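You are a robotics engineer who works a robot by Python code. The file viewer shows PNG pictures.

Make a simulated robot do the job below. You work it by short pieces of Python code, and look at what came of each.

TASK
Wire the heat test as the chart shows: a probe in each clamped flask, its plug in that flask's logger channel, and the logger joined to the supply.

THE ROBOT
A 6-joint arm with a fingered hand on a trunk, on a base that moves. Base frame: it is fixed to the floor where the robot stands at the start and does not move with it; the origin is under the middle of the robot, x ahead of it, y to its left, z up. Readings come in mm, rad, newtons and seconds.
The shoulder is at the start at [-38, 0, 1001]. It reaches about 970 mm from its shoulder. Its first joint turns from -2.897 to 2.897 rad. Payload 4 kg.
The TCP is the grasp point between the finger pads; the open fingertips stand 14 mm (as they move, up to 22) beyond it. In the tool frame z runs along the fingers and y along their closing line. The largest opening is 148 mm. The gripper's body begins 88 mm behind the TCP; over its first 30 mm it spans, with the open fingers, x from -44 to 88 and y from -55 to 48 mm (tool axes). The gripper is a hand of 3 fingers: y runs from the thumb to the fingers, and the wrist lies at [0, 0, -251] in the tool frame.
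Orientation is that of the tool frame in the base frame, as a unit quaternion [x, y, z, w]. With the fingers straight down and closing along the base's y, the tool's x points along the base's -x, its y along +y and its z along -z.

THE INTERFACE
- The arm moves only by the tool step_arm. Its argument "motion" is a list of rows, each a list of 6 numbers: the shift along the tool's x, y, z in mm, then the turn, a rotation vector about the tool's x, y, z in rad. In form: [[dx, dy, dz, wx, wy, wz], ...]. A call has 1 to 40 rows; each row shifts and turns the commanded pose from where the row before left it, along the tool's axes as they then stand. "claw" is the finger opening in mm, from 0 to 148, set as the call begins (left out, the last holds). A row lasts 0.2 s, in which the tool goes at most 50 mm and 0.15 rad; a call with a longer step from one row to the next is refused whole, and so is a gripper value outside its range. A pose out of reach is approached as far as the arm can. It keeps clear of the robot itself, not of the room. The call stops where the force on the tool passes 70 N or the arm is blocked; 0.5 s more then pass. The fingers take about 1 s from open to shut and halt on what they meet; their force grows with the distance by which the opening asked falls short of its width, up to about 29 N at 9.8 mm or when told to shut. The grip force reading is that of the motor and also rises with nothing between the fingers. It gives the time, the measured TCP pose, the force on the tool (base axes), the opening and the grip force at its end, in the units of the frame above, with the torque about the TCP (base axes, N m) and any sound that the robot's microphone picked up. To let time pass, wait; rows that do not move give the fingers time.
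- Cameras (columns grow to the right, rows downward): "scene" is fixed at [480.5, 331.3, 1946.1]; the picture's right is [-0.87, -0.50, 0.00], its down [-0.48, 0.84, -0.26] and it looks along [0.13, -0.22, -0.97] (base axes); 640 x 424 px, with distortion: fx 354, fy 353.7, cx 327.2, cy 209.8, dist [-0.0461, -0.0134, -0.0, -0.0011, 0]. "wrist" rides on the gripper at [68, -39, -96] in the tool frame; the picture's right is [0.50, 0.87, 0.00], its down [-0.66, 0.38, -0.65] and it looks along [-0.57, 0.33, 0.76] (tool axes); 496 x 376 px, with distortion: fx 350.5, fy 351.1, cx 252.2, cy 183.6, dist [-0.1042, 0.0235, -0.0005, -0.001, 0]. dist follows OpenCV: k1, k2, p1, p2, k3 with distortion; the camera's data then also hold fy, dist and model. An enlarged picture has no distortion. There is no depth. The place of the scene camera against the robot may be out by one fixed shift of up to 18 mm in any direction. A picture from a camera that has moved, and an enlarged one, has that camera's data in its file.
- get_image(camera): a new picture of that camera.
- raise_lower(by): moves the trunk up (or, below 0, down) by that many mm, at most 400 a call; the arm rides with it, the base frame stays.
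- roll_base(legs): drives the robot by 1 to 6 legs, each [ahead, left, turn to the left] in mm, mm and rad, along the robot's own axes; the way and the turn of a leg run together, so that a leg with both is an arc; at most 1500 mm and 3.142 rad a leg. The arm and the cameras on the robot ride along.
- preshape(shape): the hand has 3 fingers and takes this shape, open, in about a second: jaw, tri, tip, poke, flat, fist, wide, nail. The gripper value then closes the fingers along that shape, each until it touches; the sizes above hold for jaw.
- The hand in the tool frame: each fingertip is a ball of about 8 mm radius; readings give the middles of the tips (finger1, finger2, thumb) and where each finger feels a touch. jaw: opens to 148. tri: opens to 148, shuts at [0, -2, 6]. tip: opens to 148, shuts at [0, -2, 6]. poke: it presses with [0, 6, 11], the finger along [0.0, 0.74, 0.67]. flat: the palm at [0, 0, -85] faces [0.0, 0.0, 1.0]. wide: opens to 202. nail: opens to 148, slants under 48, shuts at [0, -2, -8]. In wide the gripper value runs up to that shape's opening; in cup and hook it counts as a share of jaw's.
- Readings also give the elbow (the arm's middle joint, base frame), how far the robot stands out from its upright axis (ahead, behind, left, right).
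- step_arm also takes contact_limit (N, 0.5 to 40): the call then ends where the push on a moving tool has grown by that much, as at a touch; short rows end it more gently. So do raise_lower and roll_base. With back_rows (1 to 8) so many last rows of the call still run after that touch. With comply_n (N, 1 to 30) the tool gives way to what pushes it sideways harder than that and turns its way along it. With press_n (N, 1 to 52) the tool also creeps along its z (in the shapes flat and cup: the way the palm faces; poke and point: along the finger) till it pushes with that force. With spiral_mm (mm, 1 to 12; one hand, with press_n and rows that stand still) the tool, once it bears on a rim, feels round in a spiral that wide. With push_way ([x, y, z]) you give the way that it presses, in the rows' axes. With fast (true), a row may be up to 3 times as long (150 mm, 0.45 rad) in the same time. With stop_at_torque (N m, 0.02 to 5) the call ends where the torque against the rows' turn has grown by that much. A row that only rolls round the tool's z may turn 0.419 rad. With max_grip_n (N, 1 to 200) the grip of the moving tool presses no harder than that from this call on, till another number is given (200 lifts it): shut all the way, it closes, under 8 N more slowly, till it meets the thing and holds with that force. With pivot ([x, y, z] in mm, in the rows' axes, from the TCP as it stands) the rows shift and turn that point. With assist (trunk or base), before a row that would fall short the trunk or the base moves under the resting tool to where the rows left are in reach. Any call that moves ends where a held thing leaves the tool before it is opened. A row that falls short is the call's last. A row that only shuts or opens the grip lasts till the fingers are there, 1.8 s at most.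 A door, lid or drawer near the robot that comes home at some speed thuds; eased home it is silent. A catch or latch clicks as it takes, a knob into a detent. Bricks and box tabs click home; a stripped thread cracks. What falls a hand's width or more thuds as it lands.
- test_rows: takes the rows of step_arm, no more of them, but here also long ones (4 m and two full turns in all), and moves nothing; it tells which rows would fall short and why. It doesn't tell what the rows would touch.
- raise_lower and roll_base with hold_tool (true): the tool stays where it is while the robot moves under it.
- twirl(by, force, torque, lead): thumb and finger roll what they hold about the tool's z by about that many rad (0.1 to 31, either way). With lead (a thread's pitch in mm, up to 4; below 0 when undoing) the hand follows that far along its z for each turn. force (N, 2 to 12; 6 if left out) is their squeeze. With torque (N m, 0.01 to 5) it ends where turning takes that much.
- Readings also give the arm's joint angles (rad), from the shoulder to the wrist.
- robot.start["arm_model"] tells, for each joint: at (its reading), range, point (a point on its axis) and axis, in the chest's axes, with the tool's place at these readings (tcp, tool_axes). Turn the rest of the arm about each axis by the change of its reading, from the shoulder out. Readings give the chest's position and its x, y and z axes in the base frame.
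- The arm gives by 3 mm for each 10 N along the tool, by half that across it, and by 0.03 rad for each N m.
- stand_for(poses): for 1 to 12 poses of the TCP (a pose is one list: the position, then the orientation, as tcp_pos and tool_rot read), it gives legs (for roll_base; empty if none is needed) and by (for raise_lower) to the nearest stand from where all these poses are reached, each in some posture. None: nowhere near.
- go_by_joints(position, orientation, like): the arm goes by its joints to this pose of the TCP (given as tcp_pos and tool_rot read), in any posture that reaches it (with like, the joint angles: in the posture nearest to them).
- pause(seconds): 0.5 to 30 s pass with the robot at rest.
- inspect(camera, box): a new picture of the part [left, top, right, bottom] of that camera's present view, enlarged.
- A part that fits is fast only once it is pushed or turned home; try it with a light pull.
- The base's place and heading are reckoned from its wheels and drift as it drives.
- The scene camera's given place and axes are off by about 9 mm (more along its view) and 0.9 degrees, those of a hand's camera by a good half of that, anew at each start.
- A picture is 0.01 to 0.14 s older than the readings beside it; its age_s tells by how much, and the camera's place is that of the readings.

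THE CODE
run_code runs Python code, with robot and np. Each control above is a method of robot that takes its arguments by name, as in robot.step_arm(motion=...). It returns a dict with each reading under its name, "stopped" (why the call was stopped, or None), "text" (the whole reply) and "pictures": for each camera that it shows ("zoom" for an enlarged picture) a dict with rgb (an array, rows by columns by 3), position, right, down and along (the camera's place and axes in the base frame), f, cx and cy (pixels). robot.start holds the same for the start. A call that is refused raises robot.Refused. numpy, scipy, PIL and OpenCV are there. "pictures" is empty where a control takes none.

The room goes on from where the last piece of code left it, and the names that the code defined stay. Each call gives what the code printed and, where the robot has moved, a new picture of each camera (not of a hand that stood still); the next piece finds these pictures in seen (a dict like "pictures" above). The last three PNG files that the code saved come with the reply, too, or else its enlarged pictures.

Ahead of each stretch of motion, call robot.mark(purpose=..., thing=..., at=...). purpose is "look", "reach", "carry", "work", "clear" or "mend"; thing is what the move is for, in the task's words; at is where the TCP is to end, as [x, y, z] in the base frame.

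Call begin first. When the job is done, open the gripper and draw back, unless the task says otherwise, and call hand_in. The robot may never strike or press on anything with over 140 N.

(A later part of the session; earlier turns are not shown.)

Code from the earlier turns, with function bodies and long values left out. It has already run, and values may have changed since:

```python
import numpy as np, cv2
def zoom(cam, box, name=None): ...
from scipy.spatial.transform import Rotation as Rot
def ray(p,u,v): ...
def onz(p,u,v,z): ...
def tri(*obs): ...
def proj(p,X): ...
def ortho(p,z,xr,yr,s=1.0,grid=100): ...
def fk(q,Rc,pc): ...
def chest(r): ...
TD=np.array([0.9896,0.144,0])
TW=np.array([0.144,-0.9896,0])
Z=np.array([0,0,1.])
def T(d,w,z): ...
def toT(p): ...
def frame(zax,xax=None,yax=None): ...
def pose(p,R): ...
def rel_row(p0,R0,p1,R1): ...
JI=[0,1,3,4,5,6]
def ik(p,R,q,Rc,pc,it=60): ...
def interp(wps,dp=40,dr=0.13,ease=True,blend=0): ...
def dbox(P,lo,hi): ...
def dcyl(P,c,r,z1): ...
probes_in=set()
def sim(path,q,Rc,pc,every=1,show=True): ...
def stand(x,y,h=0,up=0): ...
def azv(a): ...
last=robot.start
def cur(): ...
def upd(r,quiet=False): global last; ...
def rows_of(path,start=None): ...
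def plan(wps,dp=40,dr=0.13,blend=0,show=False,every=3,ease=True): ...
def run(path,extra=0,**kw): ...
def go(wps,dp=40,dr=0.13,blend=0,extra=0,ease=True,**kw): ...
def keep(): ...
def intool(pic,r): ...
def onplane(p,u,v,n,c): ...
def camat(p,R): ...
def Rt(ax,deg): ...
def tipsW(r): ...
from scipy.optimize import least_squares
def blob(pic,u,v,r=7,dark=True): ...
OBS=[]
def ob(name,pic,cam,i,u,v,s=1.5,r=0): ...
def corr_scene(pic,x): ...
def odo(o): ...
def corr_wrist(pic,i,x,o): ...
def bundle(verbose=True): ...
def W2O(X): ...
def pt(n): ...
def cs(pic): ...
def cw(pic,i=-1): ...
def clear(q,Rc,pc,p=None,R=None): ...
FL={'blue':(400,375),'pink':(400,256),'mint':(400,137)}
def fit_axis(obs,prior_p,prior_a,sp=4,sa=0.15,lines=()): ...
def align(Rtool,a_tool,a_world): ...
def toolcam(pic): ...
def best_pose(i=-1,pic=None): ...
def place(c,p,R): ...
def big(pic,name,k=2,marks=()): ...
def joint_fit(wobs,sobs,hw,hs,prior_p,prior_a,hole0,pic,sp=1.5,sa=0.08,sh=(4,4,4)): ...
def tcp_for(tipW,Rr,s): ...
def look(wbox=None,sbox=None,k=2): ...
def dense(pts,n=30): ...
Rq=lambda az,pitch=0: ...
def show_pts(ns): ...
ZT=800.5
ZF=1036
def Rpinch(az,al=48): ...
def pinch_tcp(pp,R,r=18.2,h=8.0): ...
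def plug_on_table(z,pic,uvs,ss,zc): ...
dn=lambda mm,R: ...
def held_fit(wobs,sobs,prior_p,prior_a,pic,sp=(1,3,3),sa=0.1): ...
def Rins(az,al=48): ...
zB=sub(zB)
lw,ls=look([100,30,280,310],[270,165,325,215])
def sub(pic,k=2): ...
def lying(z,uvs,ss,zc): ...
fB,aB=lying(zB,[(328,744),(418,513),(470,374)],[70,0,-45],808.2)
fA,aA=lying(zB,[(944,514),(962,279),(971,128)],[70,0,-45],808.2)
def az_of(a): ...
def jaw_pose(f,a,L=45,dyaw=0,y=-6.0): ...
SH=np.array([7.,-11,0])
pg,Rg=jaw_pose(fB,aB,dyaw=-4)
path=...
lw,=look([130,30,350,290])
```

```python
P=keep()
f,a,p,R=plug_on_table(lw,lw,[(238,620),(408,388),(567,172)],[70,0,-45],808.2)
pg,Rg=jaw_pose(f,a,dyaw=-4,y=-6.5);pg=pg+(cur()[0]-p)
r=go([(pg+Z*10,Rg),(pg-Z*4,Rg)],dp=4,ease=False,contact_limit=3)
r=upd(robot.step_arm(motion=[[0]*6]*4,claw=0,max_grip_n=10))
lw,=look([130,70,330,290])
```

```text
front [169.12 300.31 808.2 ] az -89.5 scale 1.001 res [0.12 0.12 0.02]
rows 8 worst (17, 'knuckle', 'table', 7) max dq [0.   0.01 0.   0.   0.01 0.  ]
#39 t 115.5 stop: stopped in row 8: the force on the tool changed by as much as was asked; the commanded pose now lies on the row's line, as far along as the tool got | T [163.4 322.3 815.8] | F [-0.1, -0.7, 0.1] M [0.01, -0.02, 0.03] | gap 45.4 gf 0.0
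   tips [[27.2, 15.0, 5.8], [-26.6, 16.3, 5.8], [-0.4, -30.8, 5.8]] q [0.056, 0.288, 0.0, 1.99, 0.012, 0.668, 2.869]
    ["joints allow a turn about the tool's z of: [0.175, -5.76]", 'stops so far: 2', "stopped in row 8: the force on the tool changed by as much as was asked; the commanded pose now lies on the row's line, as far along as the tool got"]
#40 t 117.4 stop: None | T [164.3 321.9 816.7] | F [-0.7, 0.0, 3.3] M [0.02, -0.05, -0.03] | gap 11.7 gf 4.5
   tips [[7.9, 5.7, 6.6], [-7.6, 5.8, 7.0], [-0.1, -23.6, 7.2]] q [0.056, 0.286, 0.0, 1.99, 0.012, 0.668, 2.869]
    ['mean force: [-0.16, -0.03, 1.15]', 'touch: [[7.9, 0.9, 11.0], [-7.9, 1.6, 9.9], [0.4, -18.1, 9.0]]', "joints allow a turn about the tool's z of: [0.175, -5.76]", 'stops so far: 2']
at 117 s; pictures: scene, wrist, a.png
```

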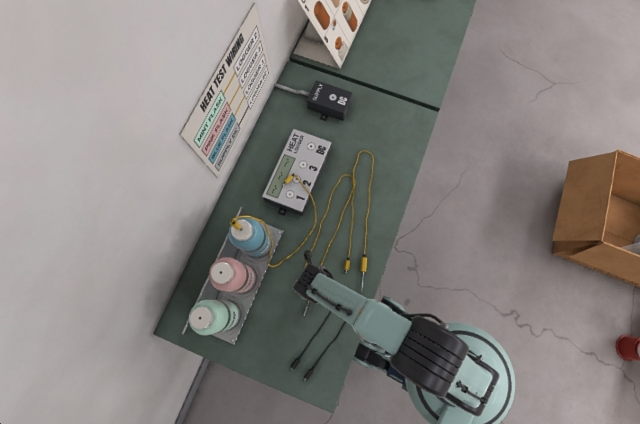

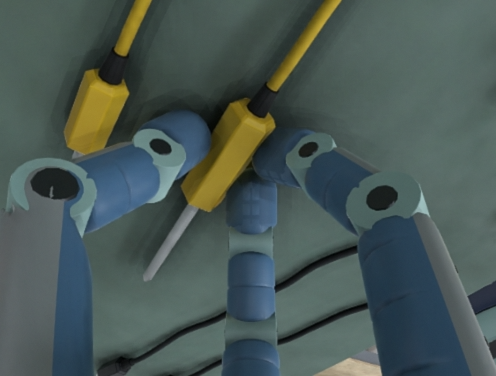

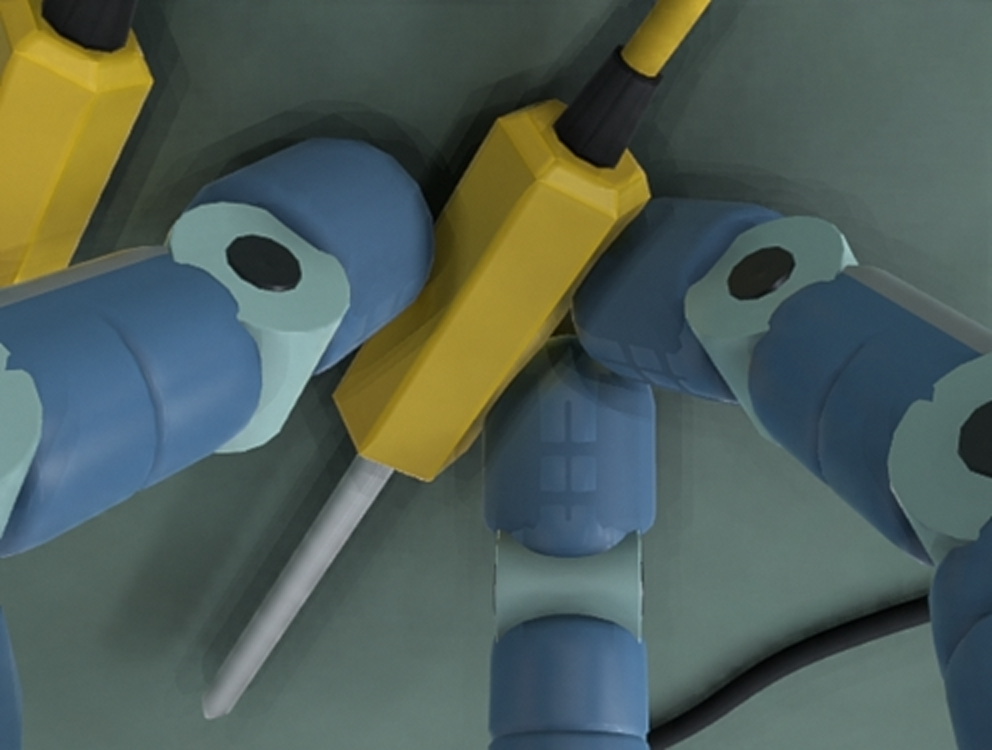

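```python
keep()
p,R=cur()
robot.mark(purpose='carry',thing='probe for the mint flask',at=[float(v) for v in pt('mint')+Z*55])
r=run([(p-Z*1.5,R),(p-Z*1.5,R),(p+Z*3,R),(p+Z*12,R),(p+Z*24,R),(p+Z*30,R)])
lw,=look([130,70,330,290])
```

```text
#41 t 119.0 stop: None | T [163.2 323.2 847. ] | F [0.4, 0.4, -1.1] M [0.0, 0.0, -0.01] | gap 12.4 gf 4.9
   tips [[6.7, 4.6, 4.8], [-5.8, 3.4, 4.6], [-0.8, -19.9, 6.4]] q [0.058, 0.227, 0.0, 1.974, 0.01, 0.744, 2.869]
    ['touch: [-, -, [0.0, -14.6, 8.7]]', "joints allow a turn about the tool's z of: [0.175, -5.76]", 'stops so far: 2']
at 119 s; pictures: scene, wrist, a.png
```

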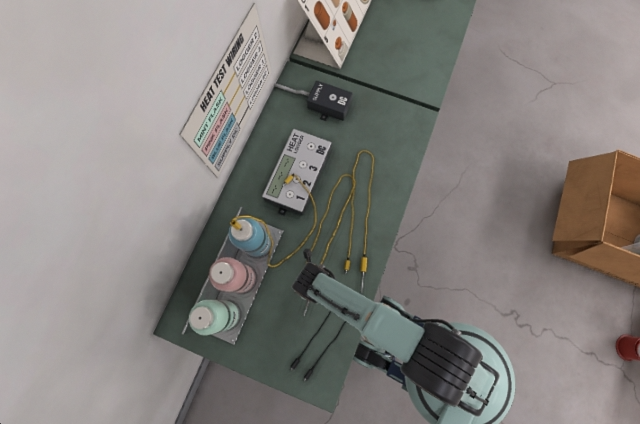

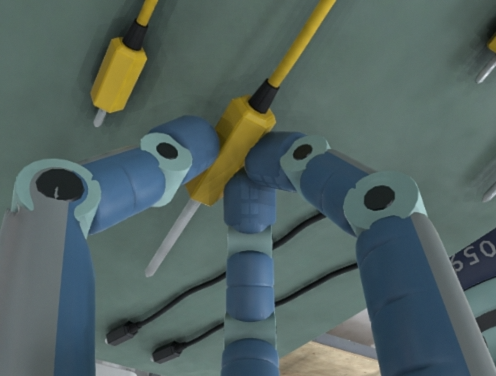

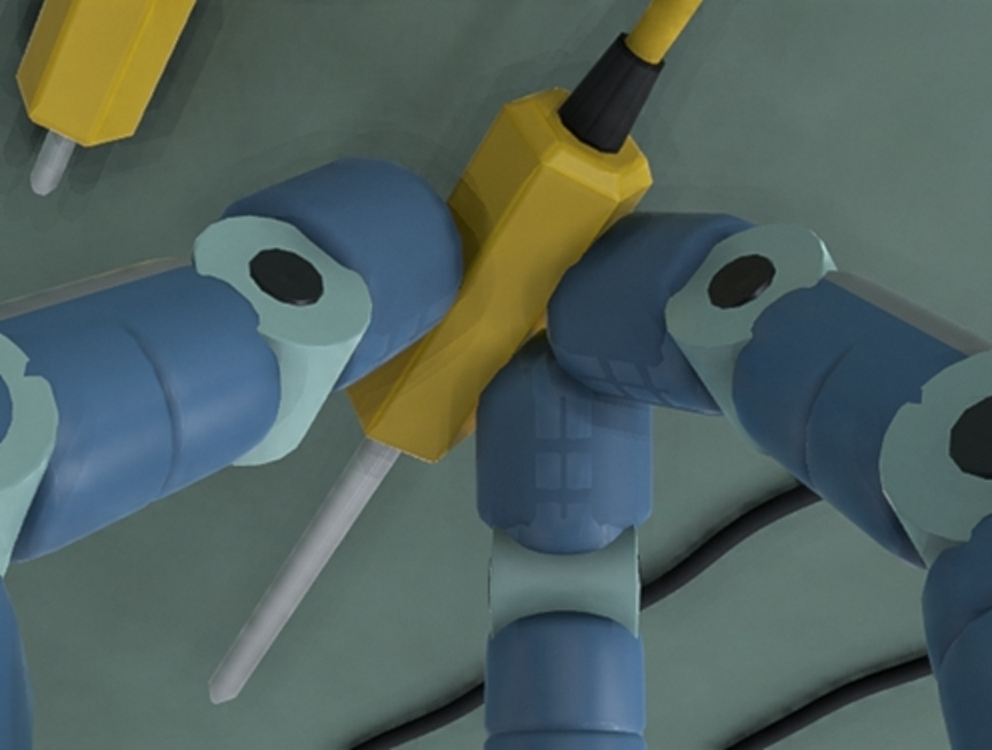

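```python
P=keep()
pf,pa=held_fit([(lw,70,222,693,4),(lw,-45,593,124,5),(lw,-57,644,48,4)],[],np.array([-23,-9,10.5]),np.array([-1,0,-.02]),lw,sp=(1.5,1,1),sa=0.03)
Rh=align(frame(azv(-32),xax=Z),pa,-Z)
hov=tcp_for(pt('mint')+Z*14,Rh,70)
p,R=cur()
path=plan([(T(185,305,940),frame(-Z+0.2*TD,xax=azv(65))),(T(270,225,1120),frame(-Z+1.0*azv(-10),xax=azv(5))),(hov+Z*18,Rh),(hov,Rh)],dp=38,dr=0.14,blend=2,show=True,every=2)
print(min(dcyl(np.array([toT(p+R@(pf+70*pa))+SH]),c,46,ZF)[0] for p,R in path for c in FL.values()),min((p+R@(pf+70*pa))[2] for p,R in path))
print(robot.test_rows(motion=rows_of(path))['text'])
```

```text
front [-22.94  -8.19  11.38] +- [0.57 0.39 0.87] axis [-1.0, 0.001, 0.025] +- [0.1, 0.006, 0.011] alpha 93.4 bias [0. 0. 0.] res [-0.3  0.3 -1.6  2.6  1.1 -2. ]
0 [167. 320. 862.] [0.05 0.19 1.98 0.01 0.74 2.82] (68, 'knuckle', 'table')  
2 [182. 307. 918.] [0.02 0.06 1.99 0.02 0.74 2.61] (104, 'cam', 'blue')  
4 [199. 292. 968.] [-0.02 -0.04  1.98  0.02  0.7   2.42] (108, 'knuckle', 'pink')  
6 [ 219.  273. 1013.] [-0.06 -0.11  1.98  0.01  0.63  2.25] (107, 'knuckle', 'pink')  
8 [ 240.  253. 1056.] [-0.1  -0.16  1.96  0.06  0.56  2.02] (115, 'knuckle', 'pink')  
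10 [ 262.  234. 1095.] [-0.11 -0.19  1.95  0.21  0.48  1.69] (117, 'knuckle', 'pink')  
12 [ 288.  216. 1122.] [-0.09 -0.19  1.96  0.62  0.35  1.12] (122, 'knuckle', 'pink')  
14 [ 320.  199. 1137.] [-0.07 -0.13  1.98  1.51  0.35  0.1 ] (98, 'knuckle', 'pink')  
16 [ 352.  182. 1148.] [-0.04 -0.03  1.97  2.02  0.57 -0.54] (84, 'knuckle', 'mint')  
18 [ 383.  165. 1154.] [-0.02  0.11  1.9   2.17  0.83 -0.81] (69, 'knuckle', 'pink')  
20 [ 391.  161. 1142.] [-0.02  0.17  1.89  2.2   0.91 -0.89] (56, 'knuckle', 'pink')  
rows 21 worst (56, 'knuckle', 'pink', 20) max dq [0.02 0.07 0.05 0.48 0.13 0.54]
13.279585296191044 847.9085170431104
every row is in reach
fingertips at the last pose, as now bent (base frame): [[726.0, 495.0, 1148.0], [725.0, 495.0, 1136.0], [711.0, 514.0, 1142.0]]
at 119 s; pictures: scene, wrist
```

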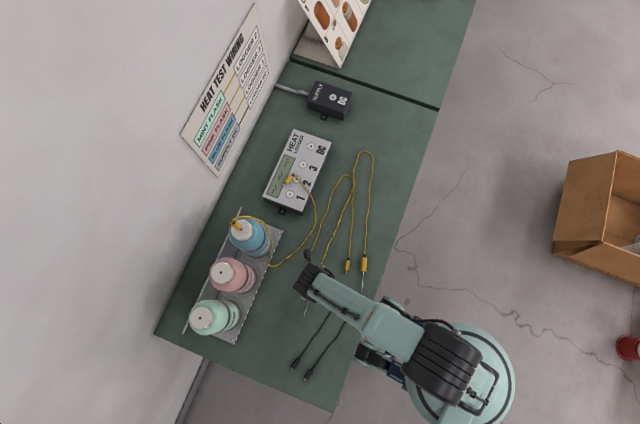

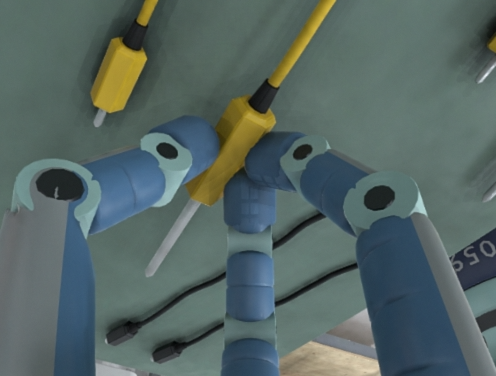

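```python
pf=np.array([-23.5,-8.8,12.]);pa=np.array([-1,0,-0.025]);pa/=np.linalg.norm(pa)
Rh=align(frame(azv(-34),xax=Z),pa,-Z)
hov=tcp_for(pt('mint')+Z*14,Rh,70)
path=plan([(T(185,305,940),frame(-Z+0.15*azv(-50),xax=azv(65))),(T(275,220,1120),frame(-Z+1.0*azv(-42),xax=azv(0))),(hov+Z*18,Rh),(hov,Rh)],dp=38,dr=0.13,blend=2,show=True,every=2)
r=run(path)
lw,ls=look([100,60,320,330],[185,290,235,335])
```

```text
0 [167. 320. 861.] [0.06 0.2  1.96 0.04 0.77 2.79] (68, 'knuckle', 'table')  
2 [181. 308. 916.] [0.07 0.11 1.92 0.14 0.85 2.49] (92, 'cam', 'blue')  
4 [197. 293. 963.] [0.08 0.04 1.88 0.24 0.88 2.22] (100, 'cam', 'blue')  
6 [ 216.  275. 1003.] [ 0.08 -0.02  1.87  0.37  0.86  1.95] (103, 'knuckle', 'pink')  
8 [ 236.  257. 1042.] [ 0.09 -0.05  1.84  0.52  0.86  1.67] (106, 'knuckle', 'pink')  
10 [ 256.  238. 1081.] [ 0.1  -0.06  1.8   0.68  0.89  1.37] (97, 'knuckle', 'pink')  
12 [ 277.  222. 1111.] [ 0.1  -0.06  1.78  0.85  0.87  1.08] (104, 'knuckle', 'pink')  
14 [ 300.  208. 1128.] [ 0.09 -0.06  1.81  1.07  0.78  0.75] (115, 'knuckle', 'pink')  
16 [ 324.  196. 1137.] [ 0.06 -0.05  1.87  1.41  0.69  0.28] (95, 'knuckle', 'pink')  
18 [ 349.  183. 1146.] [ 0.04  0.01  1.91  1.79  0.72 -0.23] (83, 'knuckle', 'mint')  
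20 [ 372.  172. 1152.] [ 0.02  0.09  1.9   2.06  0.85 -0.65] (69, 'knuckle', 'pink')  
22 [ 390.  163. 1152.] [ 0.    0.18  1.87  2.19  0.98 -0.89] (61, 'knuckle', 'pink')  
23 [ 390.  163. 1142.] [ 0.    0.2   1.88  2.2   1.   -0.91] (53, 'knuckle', 'pink')  
rows 24 worst (53, 'knuckle', 'pink', 23) max dq [0.01 0.05 0.03 0.19 0.08 0.26]
#42 t 124.2 stop: None | T [ 388.5  164.7 1142.1] | F [0.2, 0.6, -0.5] M [0.01, -0.03, 0.0] | gap 12.4 gf 4.5
   tips [[6.7, 4.6, 4.8], [-5.8, 3.4, 4.6], [-0.8, -19.9, 6.4]] q [0.01, 0.197, 0.0, 1.89, 2.204, 1.011, -0.913]
    ['touch: [-, -, [-0.2, -15.2, 8.8]]', "joints allow a turn about the tool's z of: [3.84, -2.094]", 'stops so far: 2']
at 125 s; pictures: scene, wrist, a.png, b.png
```

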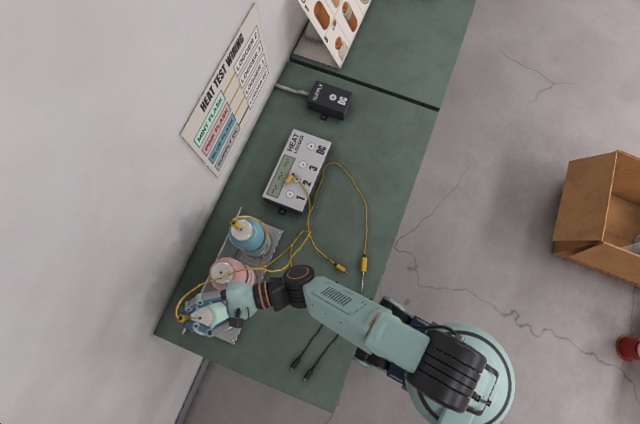

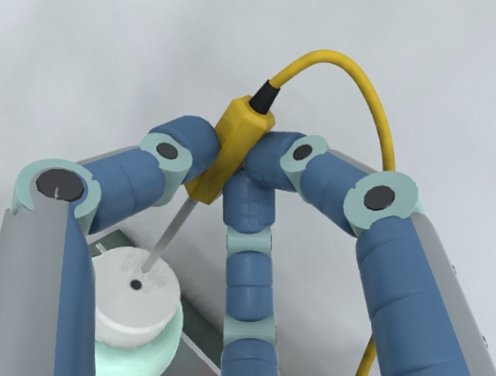

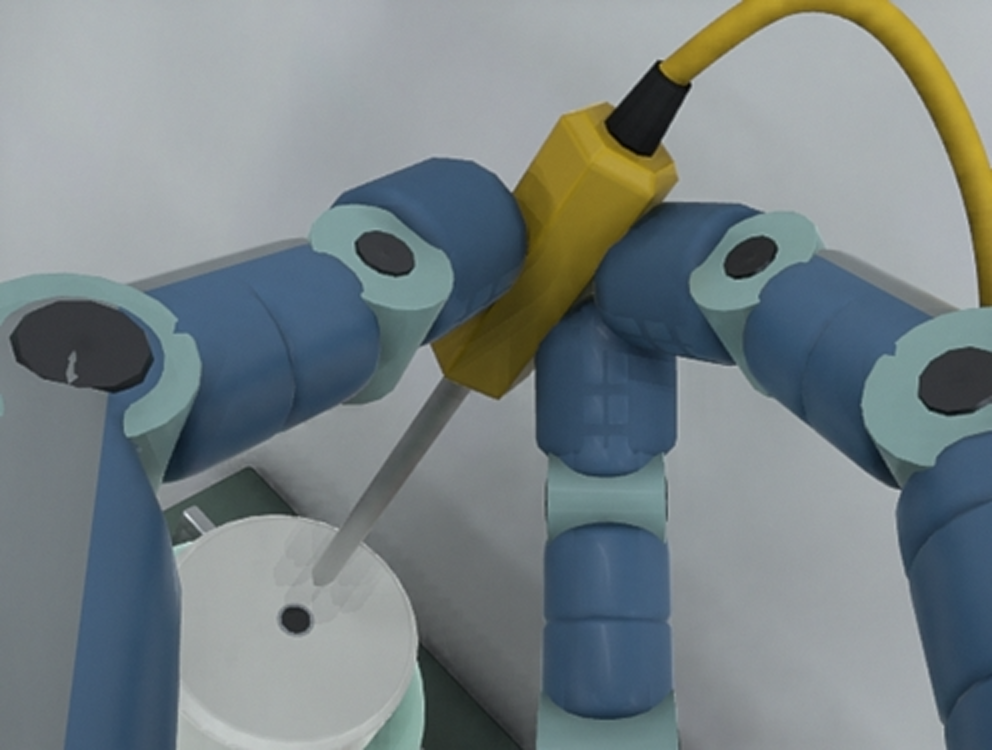

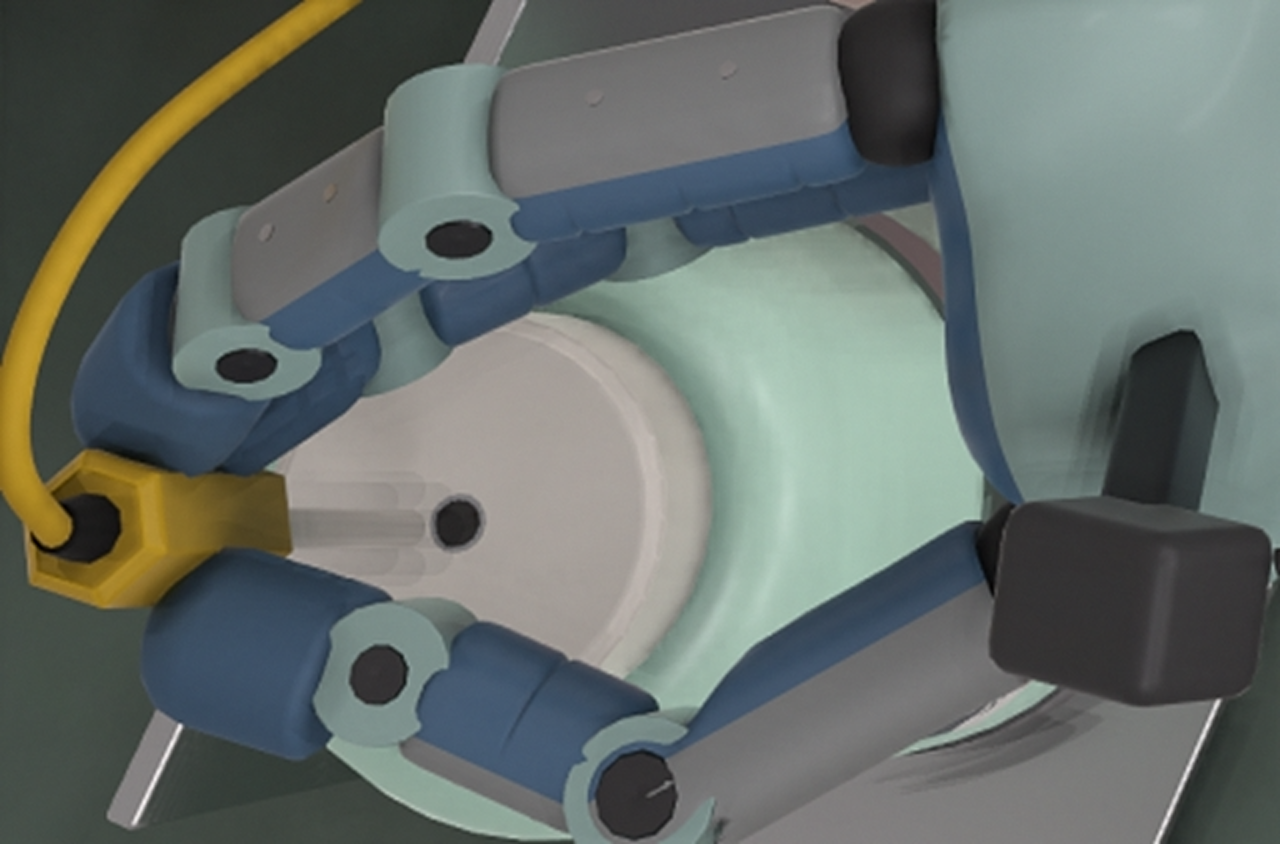

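```python
P=keep()
pf,pa,H,p,R=joint_fit([(lw,70,320,578,4),(lw,-45,631,137,5),(lw,-55.5,675,73,4)],[(ls,70,422,527,6),(ls,-45,90,527,5),(ls,-55.5,54,528,5)],(lw,296,619),(ls,458,521),pf,pa,pt('mint'),lw,sh=(3,3,1.5))
tip=p+R@(pf+70*pa);print('offset hole-tip',toT(H)-toT(tip))
Rh=align(R,pa,-Z);dp_=cur()[0]-p
print('tilt',np.degrees(Rot.from_matrix(Rh@R.T).magnitude()))
```

```text
front [-23.53  -8.66  13.63] +- [0.5  0.33 0.58] axis [-0.999, -0.033, 0.008] world axis(T) [0.011, -0.048, -0.999]
hole [ 395.48  146.59 1035.3 ] +- [0.76 0.44 1.28] bias [ 0.16 -2.22 -0.25] res [-0.5  1.  -0.3 -0.1  0.1 -0.5 -0.7 -0.1  0.1 -0.1  0.3 -0.3  0.3  0.2 -0.   0.3]
offset hole-tip [ -0.58   0.32 -13.13]
tilt 2.8205323462607477
at 125 s; pictures: none, as the robot has not moved
```

```python
def feed_probe(H,Rh,dp_):
    global r
    r=go([(tcp_for(H+Z*5,Rh,70)+dp_,Rh),(tcp_for(H-Z*12,Rh,70)+dp_,Rh)],dp=4,dr=0.02,ease=False,contact_limit=3.5)
    p,R=cur();depth=H[2]-(p+R@(pf+70*pa))[2];print('depth',depth)
    if depth>6:
        r=go([(tcp_for(H-Z*43,Rh,70)+dp_,Rh)],dp=5,ease=False,contact_limit=9)
robot.mark(purpose='work',thing='probe into the mint flask',at=[float(v) for v in tcp_for(H-Z*40,Rh,70)])
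feed_probe(H,Rh,dp_)
lw,ls=look([100,40,330,330],[185,290,235,335])
```

```text
rows 7 worst (35, 'knuckle', 'pink', 6) max dq [0.   0.01 0.   0.01 0.01 0.01]
#43 t 126.4 stop: None | T [ 388.3  159.3 1118.6] | F [0.7, -0.2, -0.8] M [-0.02, 0.0, -0.02] | gap 12.4 gf 5.1
   tips [[6.7, 4.6, 4.8], [-5.8, 3.4, 4.6], [-0.8, -19.9, 6.4]] q [0.002, 0.216, 0.0, 1.906, 2.204, 0.993, -0.974]
    ['touch: [-, -, [0.3, -14.9, 9.3]]', "joints allow a turn about the tool's z of: [3.84, -1.92]", 'stops so far: 2']
depth 10.640042924962017
rows 7 worst (8, 'knuckle', 'mint', 6) max dq [0.   0.01 0.   0.   0.01 0.01]
#44 t 128.3 stop: None | T [ 389.3  161.6 1091.3] | F [-2.7, -0.9, 4.9] M [0.08, 0.01, 0.04] | gap 12.5 gf 4.8
   tips [[7.7, 3.8, 5.5], [-5.8, 3.4, 4.6], [-0.8, -19.9, 6.4]] q [0.002, 0.271, 0.0, 1.925, 2.243, 1.045, -1.044]
    ['touch: [-, -, [0.3, -14.6, 8.2]]', "joints allow a turn about the tool's z of: [4.014, -1.92]", 'stops so far: 2']
at 128 s; pictures: scene, wrist, a.png, b.png
```

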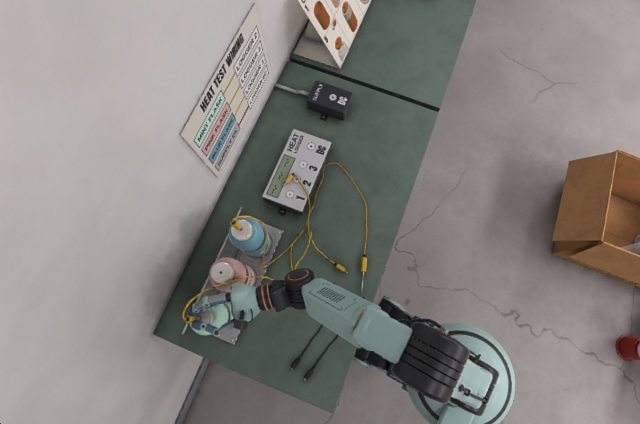

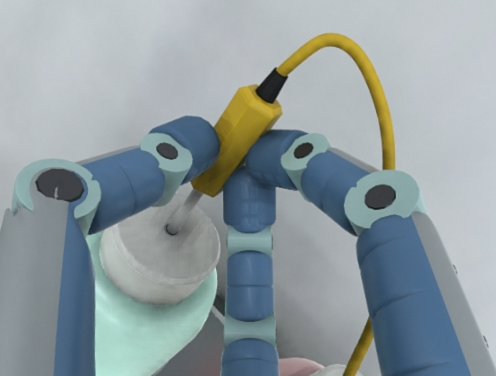

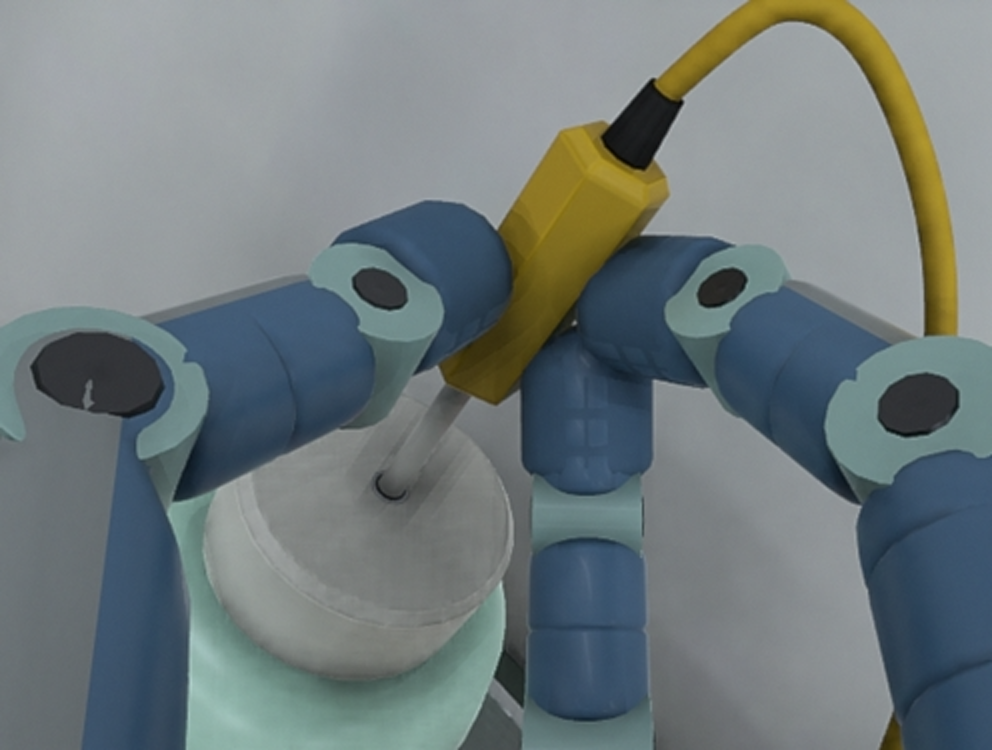

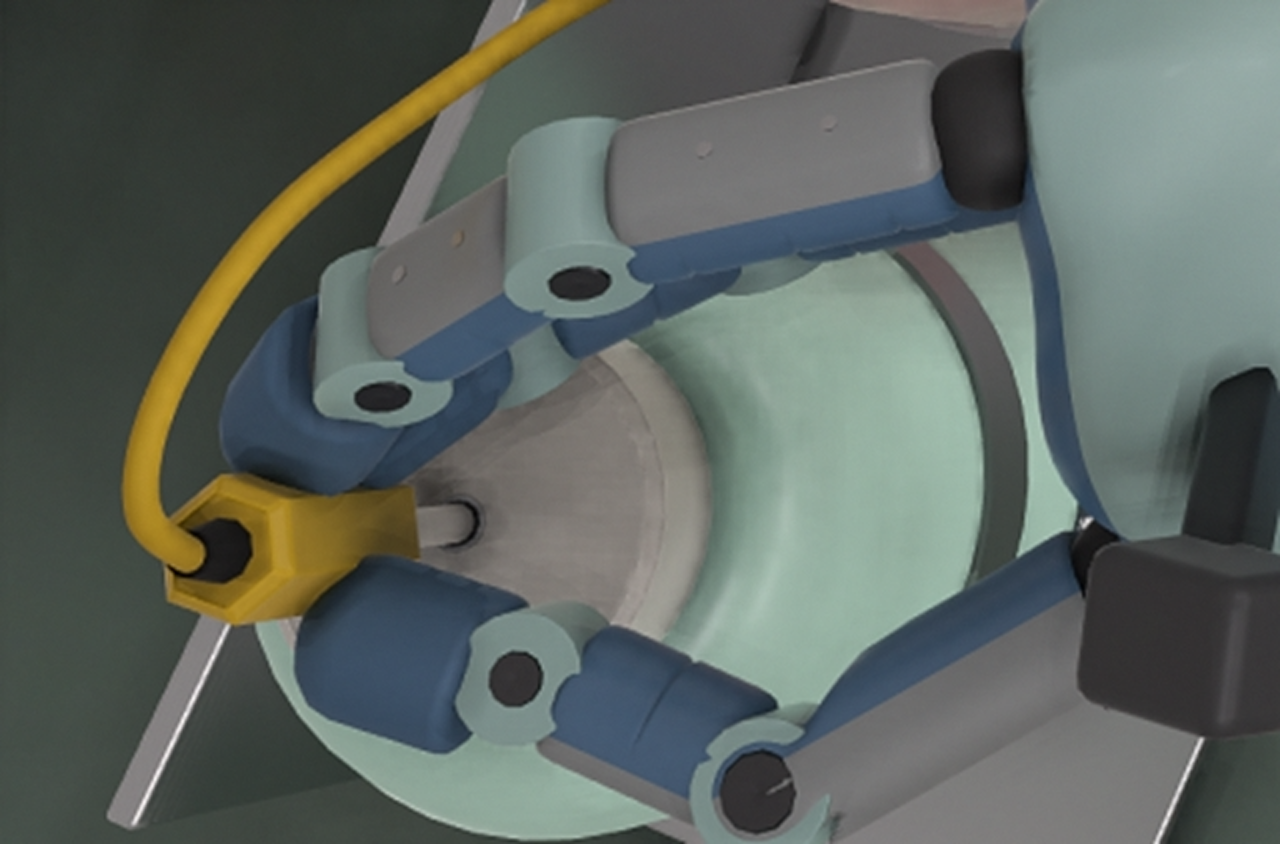

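```python
P=keep()
def exposed(z,back,rel,hole,zprior,front=None):
    def res(x):
        a=np.array([-1,x[3],x[4]]);a/=np.linalg.norm(a);c=toolcam(z)
        r=np.r_[(proj(c,x[:3]-45*a)[0]-back)/3,(proj(c,x[:3]-55.5*a)[0]-rel)/3,(proj(c,x[:3]+x[5]*a)[0]-hole)/2,(x[2]-zprior)/1.0,x[3]/.05,x[4]/.02]
        if front is not None: r=np.r_[r,(proj(c,x[:3]+a*1.0+np.array([0,0,0]))[0]-front)/8]
        return r
    s=least_squares(res,[-20,-9,zprior,0,0,30]);sd=np.sqrt(np.diag(np.linalg.inv(s.jac.T@s.jac)));print(s.x,'+-',sd[5].round(1))
exposed(lw,(628,149),(668,88),(392,487),13.5)
exposed(lw,(594,213),(631,150),(385,548),6)
exposed(lw,(647,90),(692,28),(413,468),11.5)
```

```text
[-18.67  -8.6   13.7   -0.03   0.    34.77] +- 1.5
[-25.51  -7.54   6.1    0.02  -0.    35.72] +- 1.8
[-10.19  -9.04  11.93   0.    -0.    34.38] +- 1.4
at 128 s; pictures: none, as the robot has not moved
```

```python
p,R=cur()
pg,Rg=jaw_pose(fA,aA)
robot.mark(purpose='clear',thing='probe in the mint flask',at=[float(v) for v in p-R[:,2]*60+Z*10])
r=run([(p+Z*2,R),(p+Z*4,R),(p+Z*6-R[:,2]*10,R),(p+Z*8-R[:,2]*32,R),(p+Z*10-R[:,2]*52,R),(p+Z*10-R[:,2]*60,R)],claw=46)
zM=zoom('scene',[175,150,385,345]);big(zM,'b.png')
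zB=zoom('scene',[320,235,385,300]);big(zB,'a.png');zB=sub(zB)
```

```text
#45 t 130.1 stop: None | T [ 339.8  194.3 1096.6] | F [0.0, 0.6, -0.7] M [-0.01, 0.01, 0.0] | gap 46.1 gf 0.1
   tips [[27.1, 15.2, 6.3], [-26.5, 15.8, 6.0], [-0.3, -30.2, 5.8]] q [0.105, 0.169, 0.0, 2.068, 2.169, 1.131, -1.025]
    ["joints allow a turn about the tool's z of: [4.014, -1.92]", 'stops so far: 2']
2.13 times; it has an f, cx and cy of its own (422, 640, 3) 755.3 422.5 128.8
6.44 times; it has an f, cx and cy of its own (422, 640, 3) 2281.4 155.8 -162.4
at 130 s; pictures: scene, wrist, b.png, a.png
```

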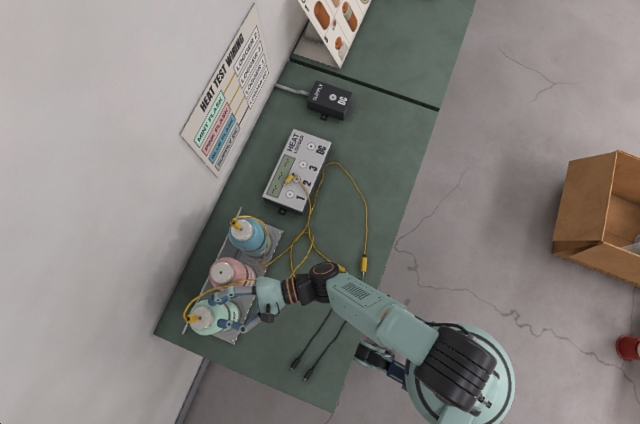

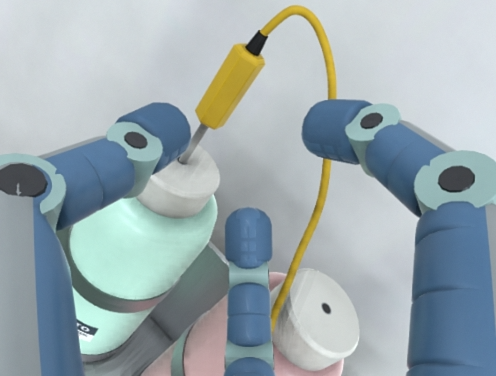

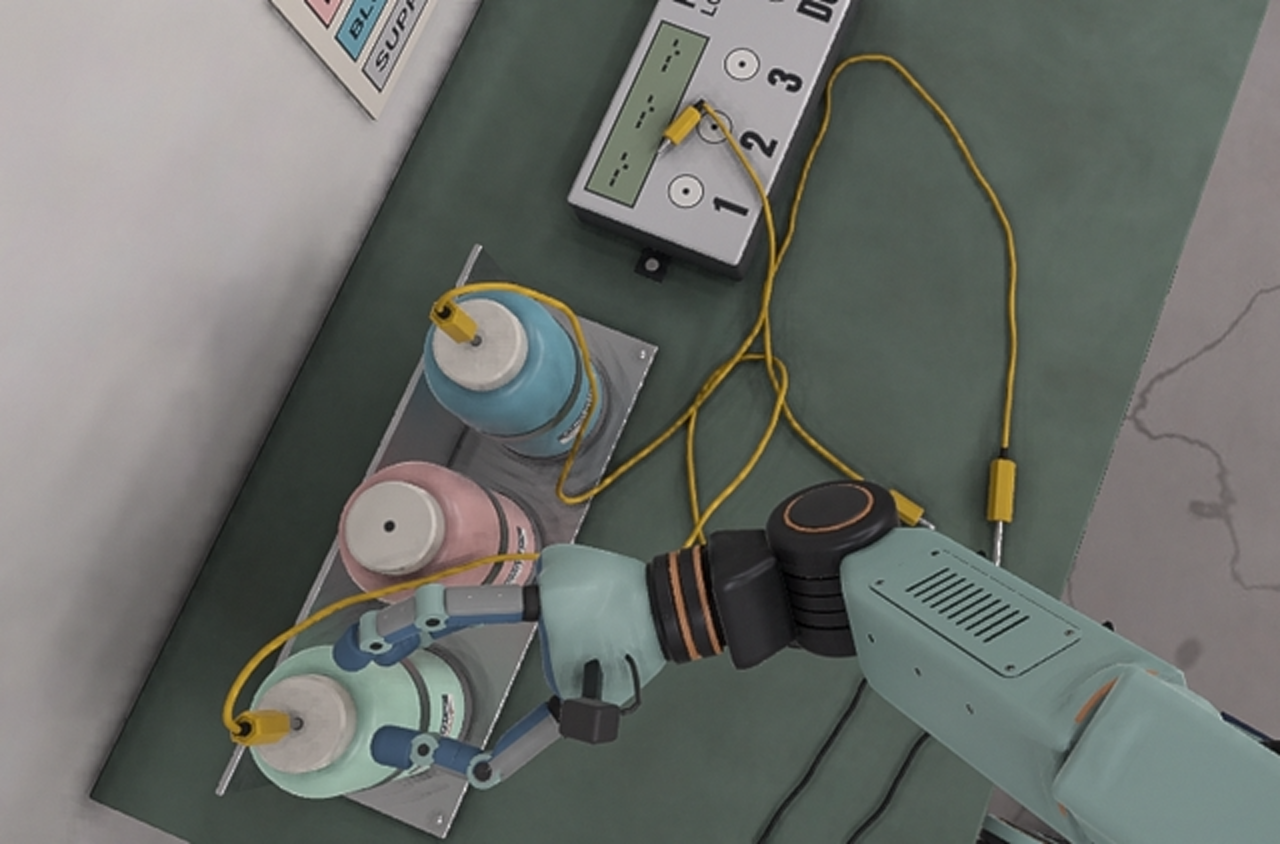

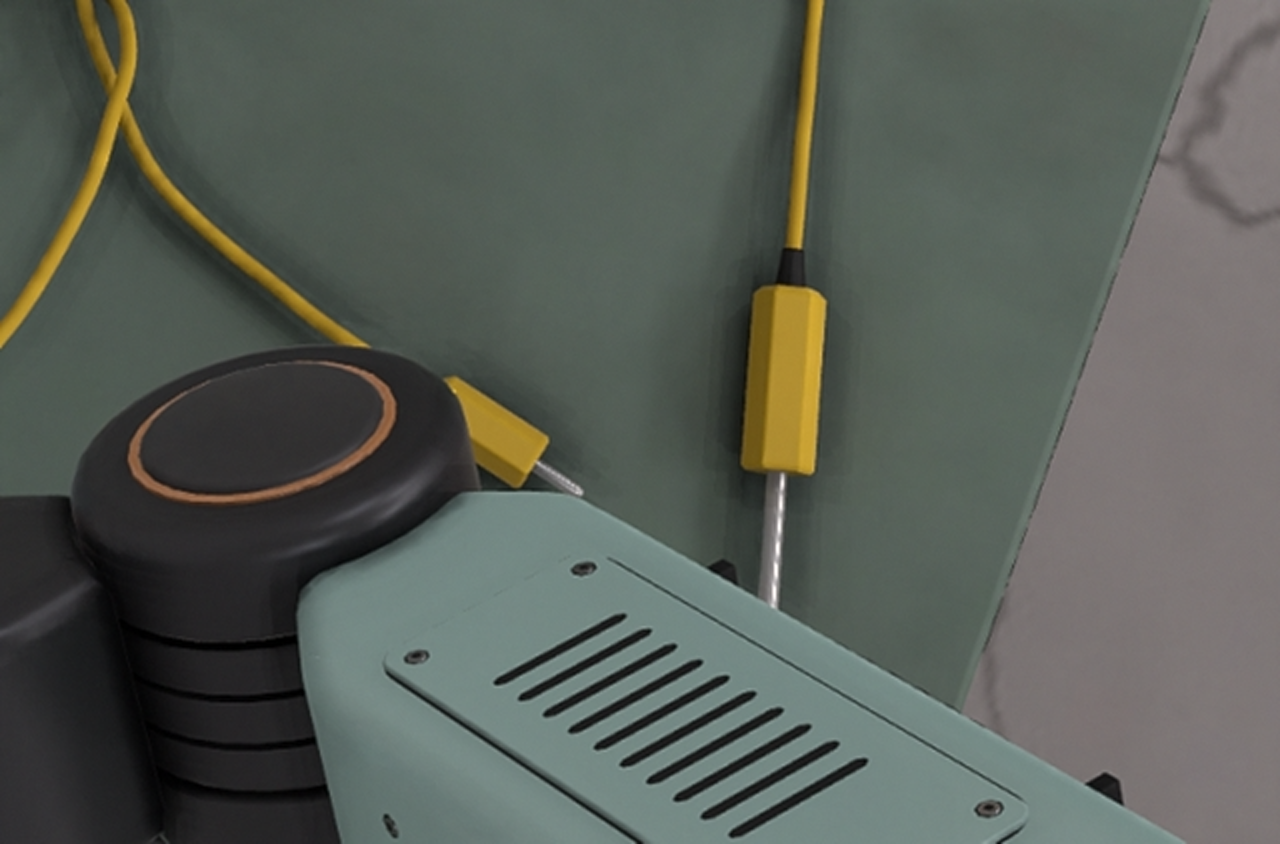

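```python
keep();probes_in.add('mint')
fA,aA=lying(zB,[(778,471),(790,288),(793,250)],[0,-45,-55.5],808.2)
pg,Rg=jaw_pose(fA,aA,y=-6.5)
path=plan([(T(220,280,1050),frame(-Z+0.9*azv(-42),xax=azv(0))),(pg+Z*80,Rg),(pg+Z*24,Rg)],dp=40,dr=0.14,blend=2,show=True,every=3)
robot.mark(purpose='reach',thing='probe for the pink flask',at=[float(v) for v in pg])
r=run(path,claw=46)
lw,=look([130,30,350,290])
print(proj(place(toolcam(lw),*best_pose(-1,lw)),[fA+aA*70,fA,fA-aA*45]))
```

```text
front [ 41.67 422.62 808.2 ] az -104.9 scale 0.985
0 [ 333.  199. 1094.] [ 0.12  0.14  2.08  2.14  1.08 -0.95] (40, 'knuckle', 'pink')  
3 [ 292.  228. 1078.] [ 0.18 -0.02  2.12  1.79  0.85 -0.39] (78, 'knuckle', 'pink')  
6 [ 251.  258. 1062.] [ 0.25 -0.08  2.04  1.26  0.83  0.33] (98, 'knuckle', 'pink')  
9 [ 206.  294. 1036.] [ 0.31 -0.1   2.01  0.9   0.9   0.85] (130, 'knuckle', 'blue')  
12 [154. 341. 993.] [ 0.36 -0.12  2.09  0.66  0.83  1.26] (171, 'knuckle', 'blue')  
15 [101. 390. 947.] [ 0.41 -0.1   2.14  0.4   0.79  1.7 ] (146, 'knuckle', 'table')  
18 [ 54. 434. 892.] [0.46 0.01 2.17 0.19 0.75 2.06] (98, 'knuckle', 'table')  
21 [ 41. 446. 838.] [0.47 0.13 2.2  0.15 0.64 2.15] (46, 'knuckle', 'table')  
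rows 22 worst (40, 'knuckle', 'pink', 0) max dq [0.02 0.06 0.03 0.18 0.09 0.25]
#46 t 135.0 stop: None | T [ 42.7 445.9 838.3] | F [-0.2, 0.2, 0.0] M [0.0, 0.03, -0.01] | gap 46.3 gf 0.0
   tips [[27.2, 16.2, 5.6], [-27.3, 14.0, 6.7], [-0.3, -30.2, 5.8]] q [0.471, 0.133, 0.0, 2.203, 0.161, 0.635, 2.138]
    ["joints allow a turn about the tool's z of: [0.873, -5.061]", 'stops so far: 2']
[[268.9  636.04]
 [420.32 399.8 ]
 [565.25 173.66]]
at 135 s; pictures: scene, wrist, a.png
```

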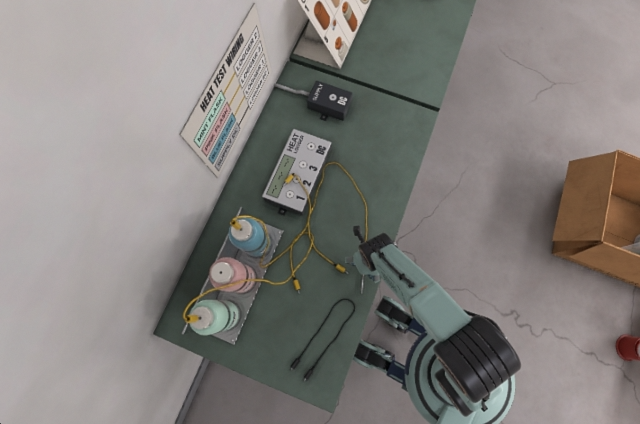

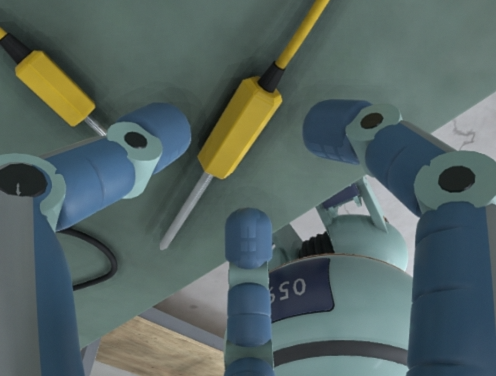

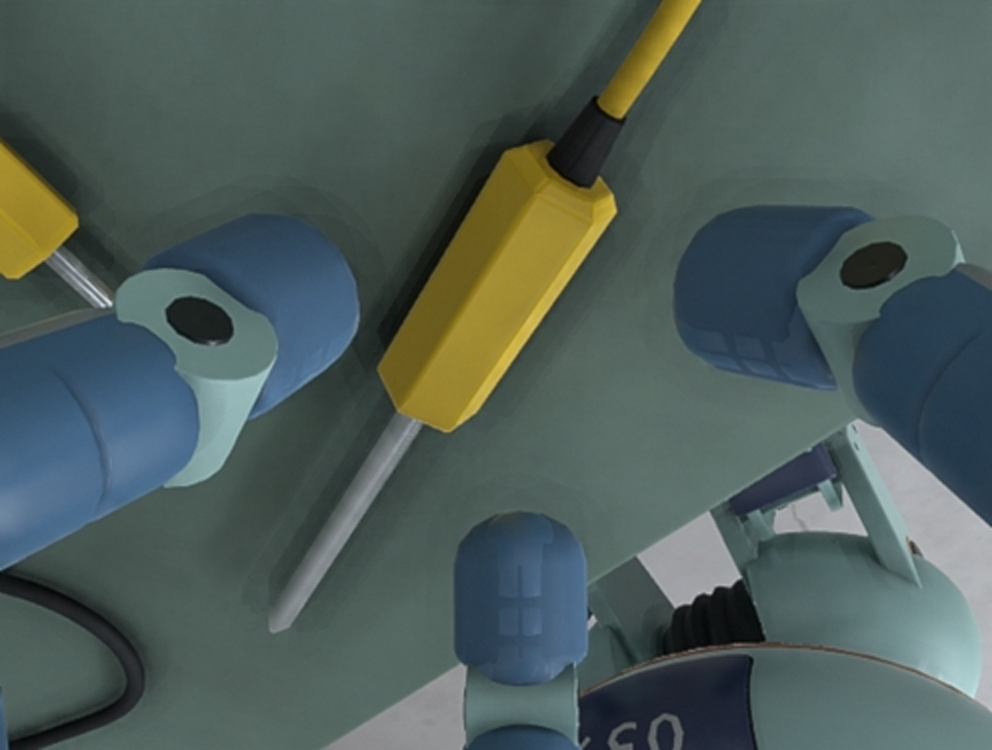

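```python
P=keep()
f,a,p,R=plug_on_table(lw,lw,[(274,630),(426,392),(576,166)],[70,0,-45],808.2)
pg,Rg=jaw_pose(f,a,y=-6.5);pg=pg+(cur()[0]-p)
r=go([(pg+Z*10,Rg),(pg-Z*4,Rg)],dp=4,ease=False,contact_limit=3)
r=upd(robot.step_arm(motion=[[0]*6]*4,claw=0,max_grip_n=10))
p,R=cur()
robot.mark(purpose='carry',thing='probe for the pink flask',at=[float(v) for v in pt('pink')+Z*58])
r=run([(p-Z*1.5,R),(p-Z*1.5,R),(p+Z*3,R),(p+Z*12,R),(p+Z*24,R),(p+Z*30,R)])
lw,=look([130,70,330,290])
```

```text
front [ 41.82 424.58 808.2 ] az -104.7 scale 0.995 res [0.36 0.27 0.32]
rows 7 worst (19, 'knuckle', 'table', 6) max dq [0.   0.01 0.   0.   0.01 0.  ]
#47 t 137.0 stop: stopped in row 7: the force on the tool changed by as much as was asked; the commanded pose now lies on the row's line, as far along as the tool got | T [ 41.1 448.1 815.8] | F [-0.4, -0.9, 1.3] M [-0.02, 0.02, 0.02] | gap 47.2 gf 0.1
   tips [[27.2, 16.2, 5.6], [-27.3, 14.0, 6.7], [0.0, -32.0, 5.8]] q [0.469, 0.185, 0.0, 2.213, 0.161, 0.576, 2.142]
    ['touch: [[27.1, 14.0, 14.9], [-26.7, 14.2, 15.6], -]', "joints allow a turn about the tool's z of: [0.873, -5.061]", 'stops so far: 2', "stopped in row 7: the force on the tool changed by as much as was asked; the commanded pose now lies on the row's line, as far along as the tool got"]
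#48 t 139.1 stop: None | T [ 41.4 448.1 815.9] | F [0.3, 0.1, 1.2] M [0.01, 0.0, -0.01] | gap 20.4 gf 9.4
   tips [[8.4, 6.5, 4.8], [-12.5, 8.3, 4.1], [0.7, -22.2, 6.2]] q [0.469, 0.185, 0.0, 2.215, 0.162, 0.574, 2.14]
    ['mean force: [-0.15, -0.3, 1.95]', 'touch: [[8.0, 2.2, 7.5], [-12.3, 1.8, 8.8], [-0.2, -16.4, 8.3]]', "joints allow a turn about the tool's z of: [0.873, -5.061]", 'stops so far: 2']
#49 t 140.8 stop: None | T [ 40.2 448.5 845.5] | F [0.5, 0.6, 0.6] M [-0.04, 0.03, -0.03] | gap 17.3 gf 5.1
   tips [[3.9, 5.9, 4.1], [-10.0, 6.4, 3.0], [0.3, -19.7, 5.6]] q [0.478, 0.119, 0.0, 2.196, 0.147, 0.661, 2.152]
    ['touch: [[2.1, 2.3, 7.2], -, [-0.3, -13.7, 8.7]]', "joints allow a turn about the tool's z of: [0.873, -5.061]", 'stops so far: 2']
at 141 s; pictures: scene, wrist, a.png
```

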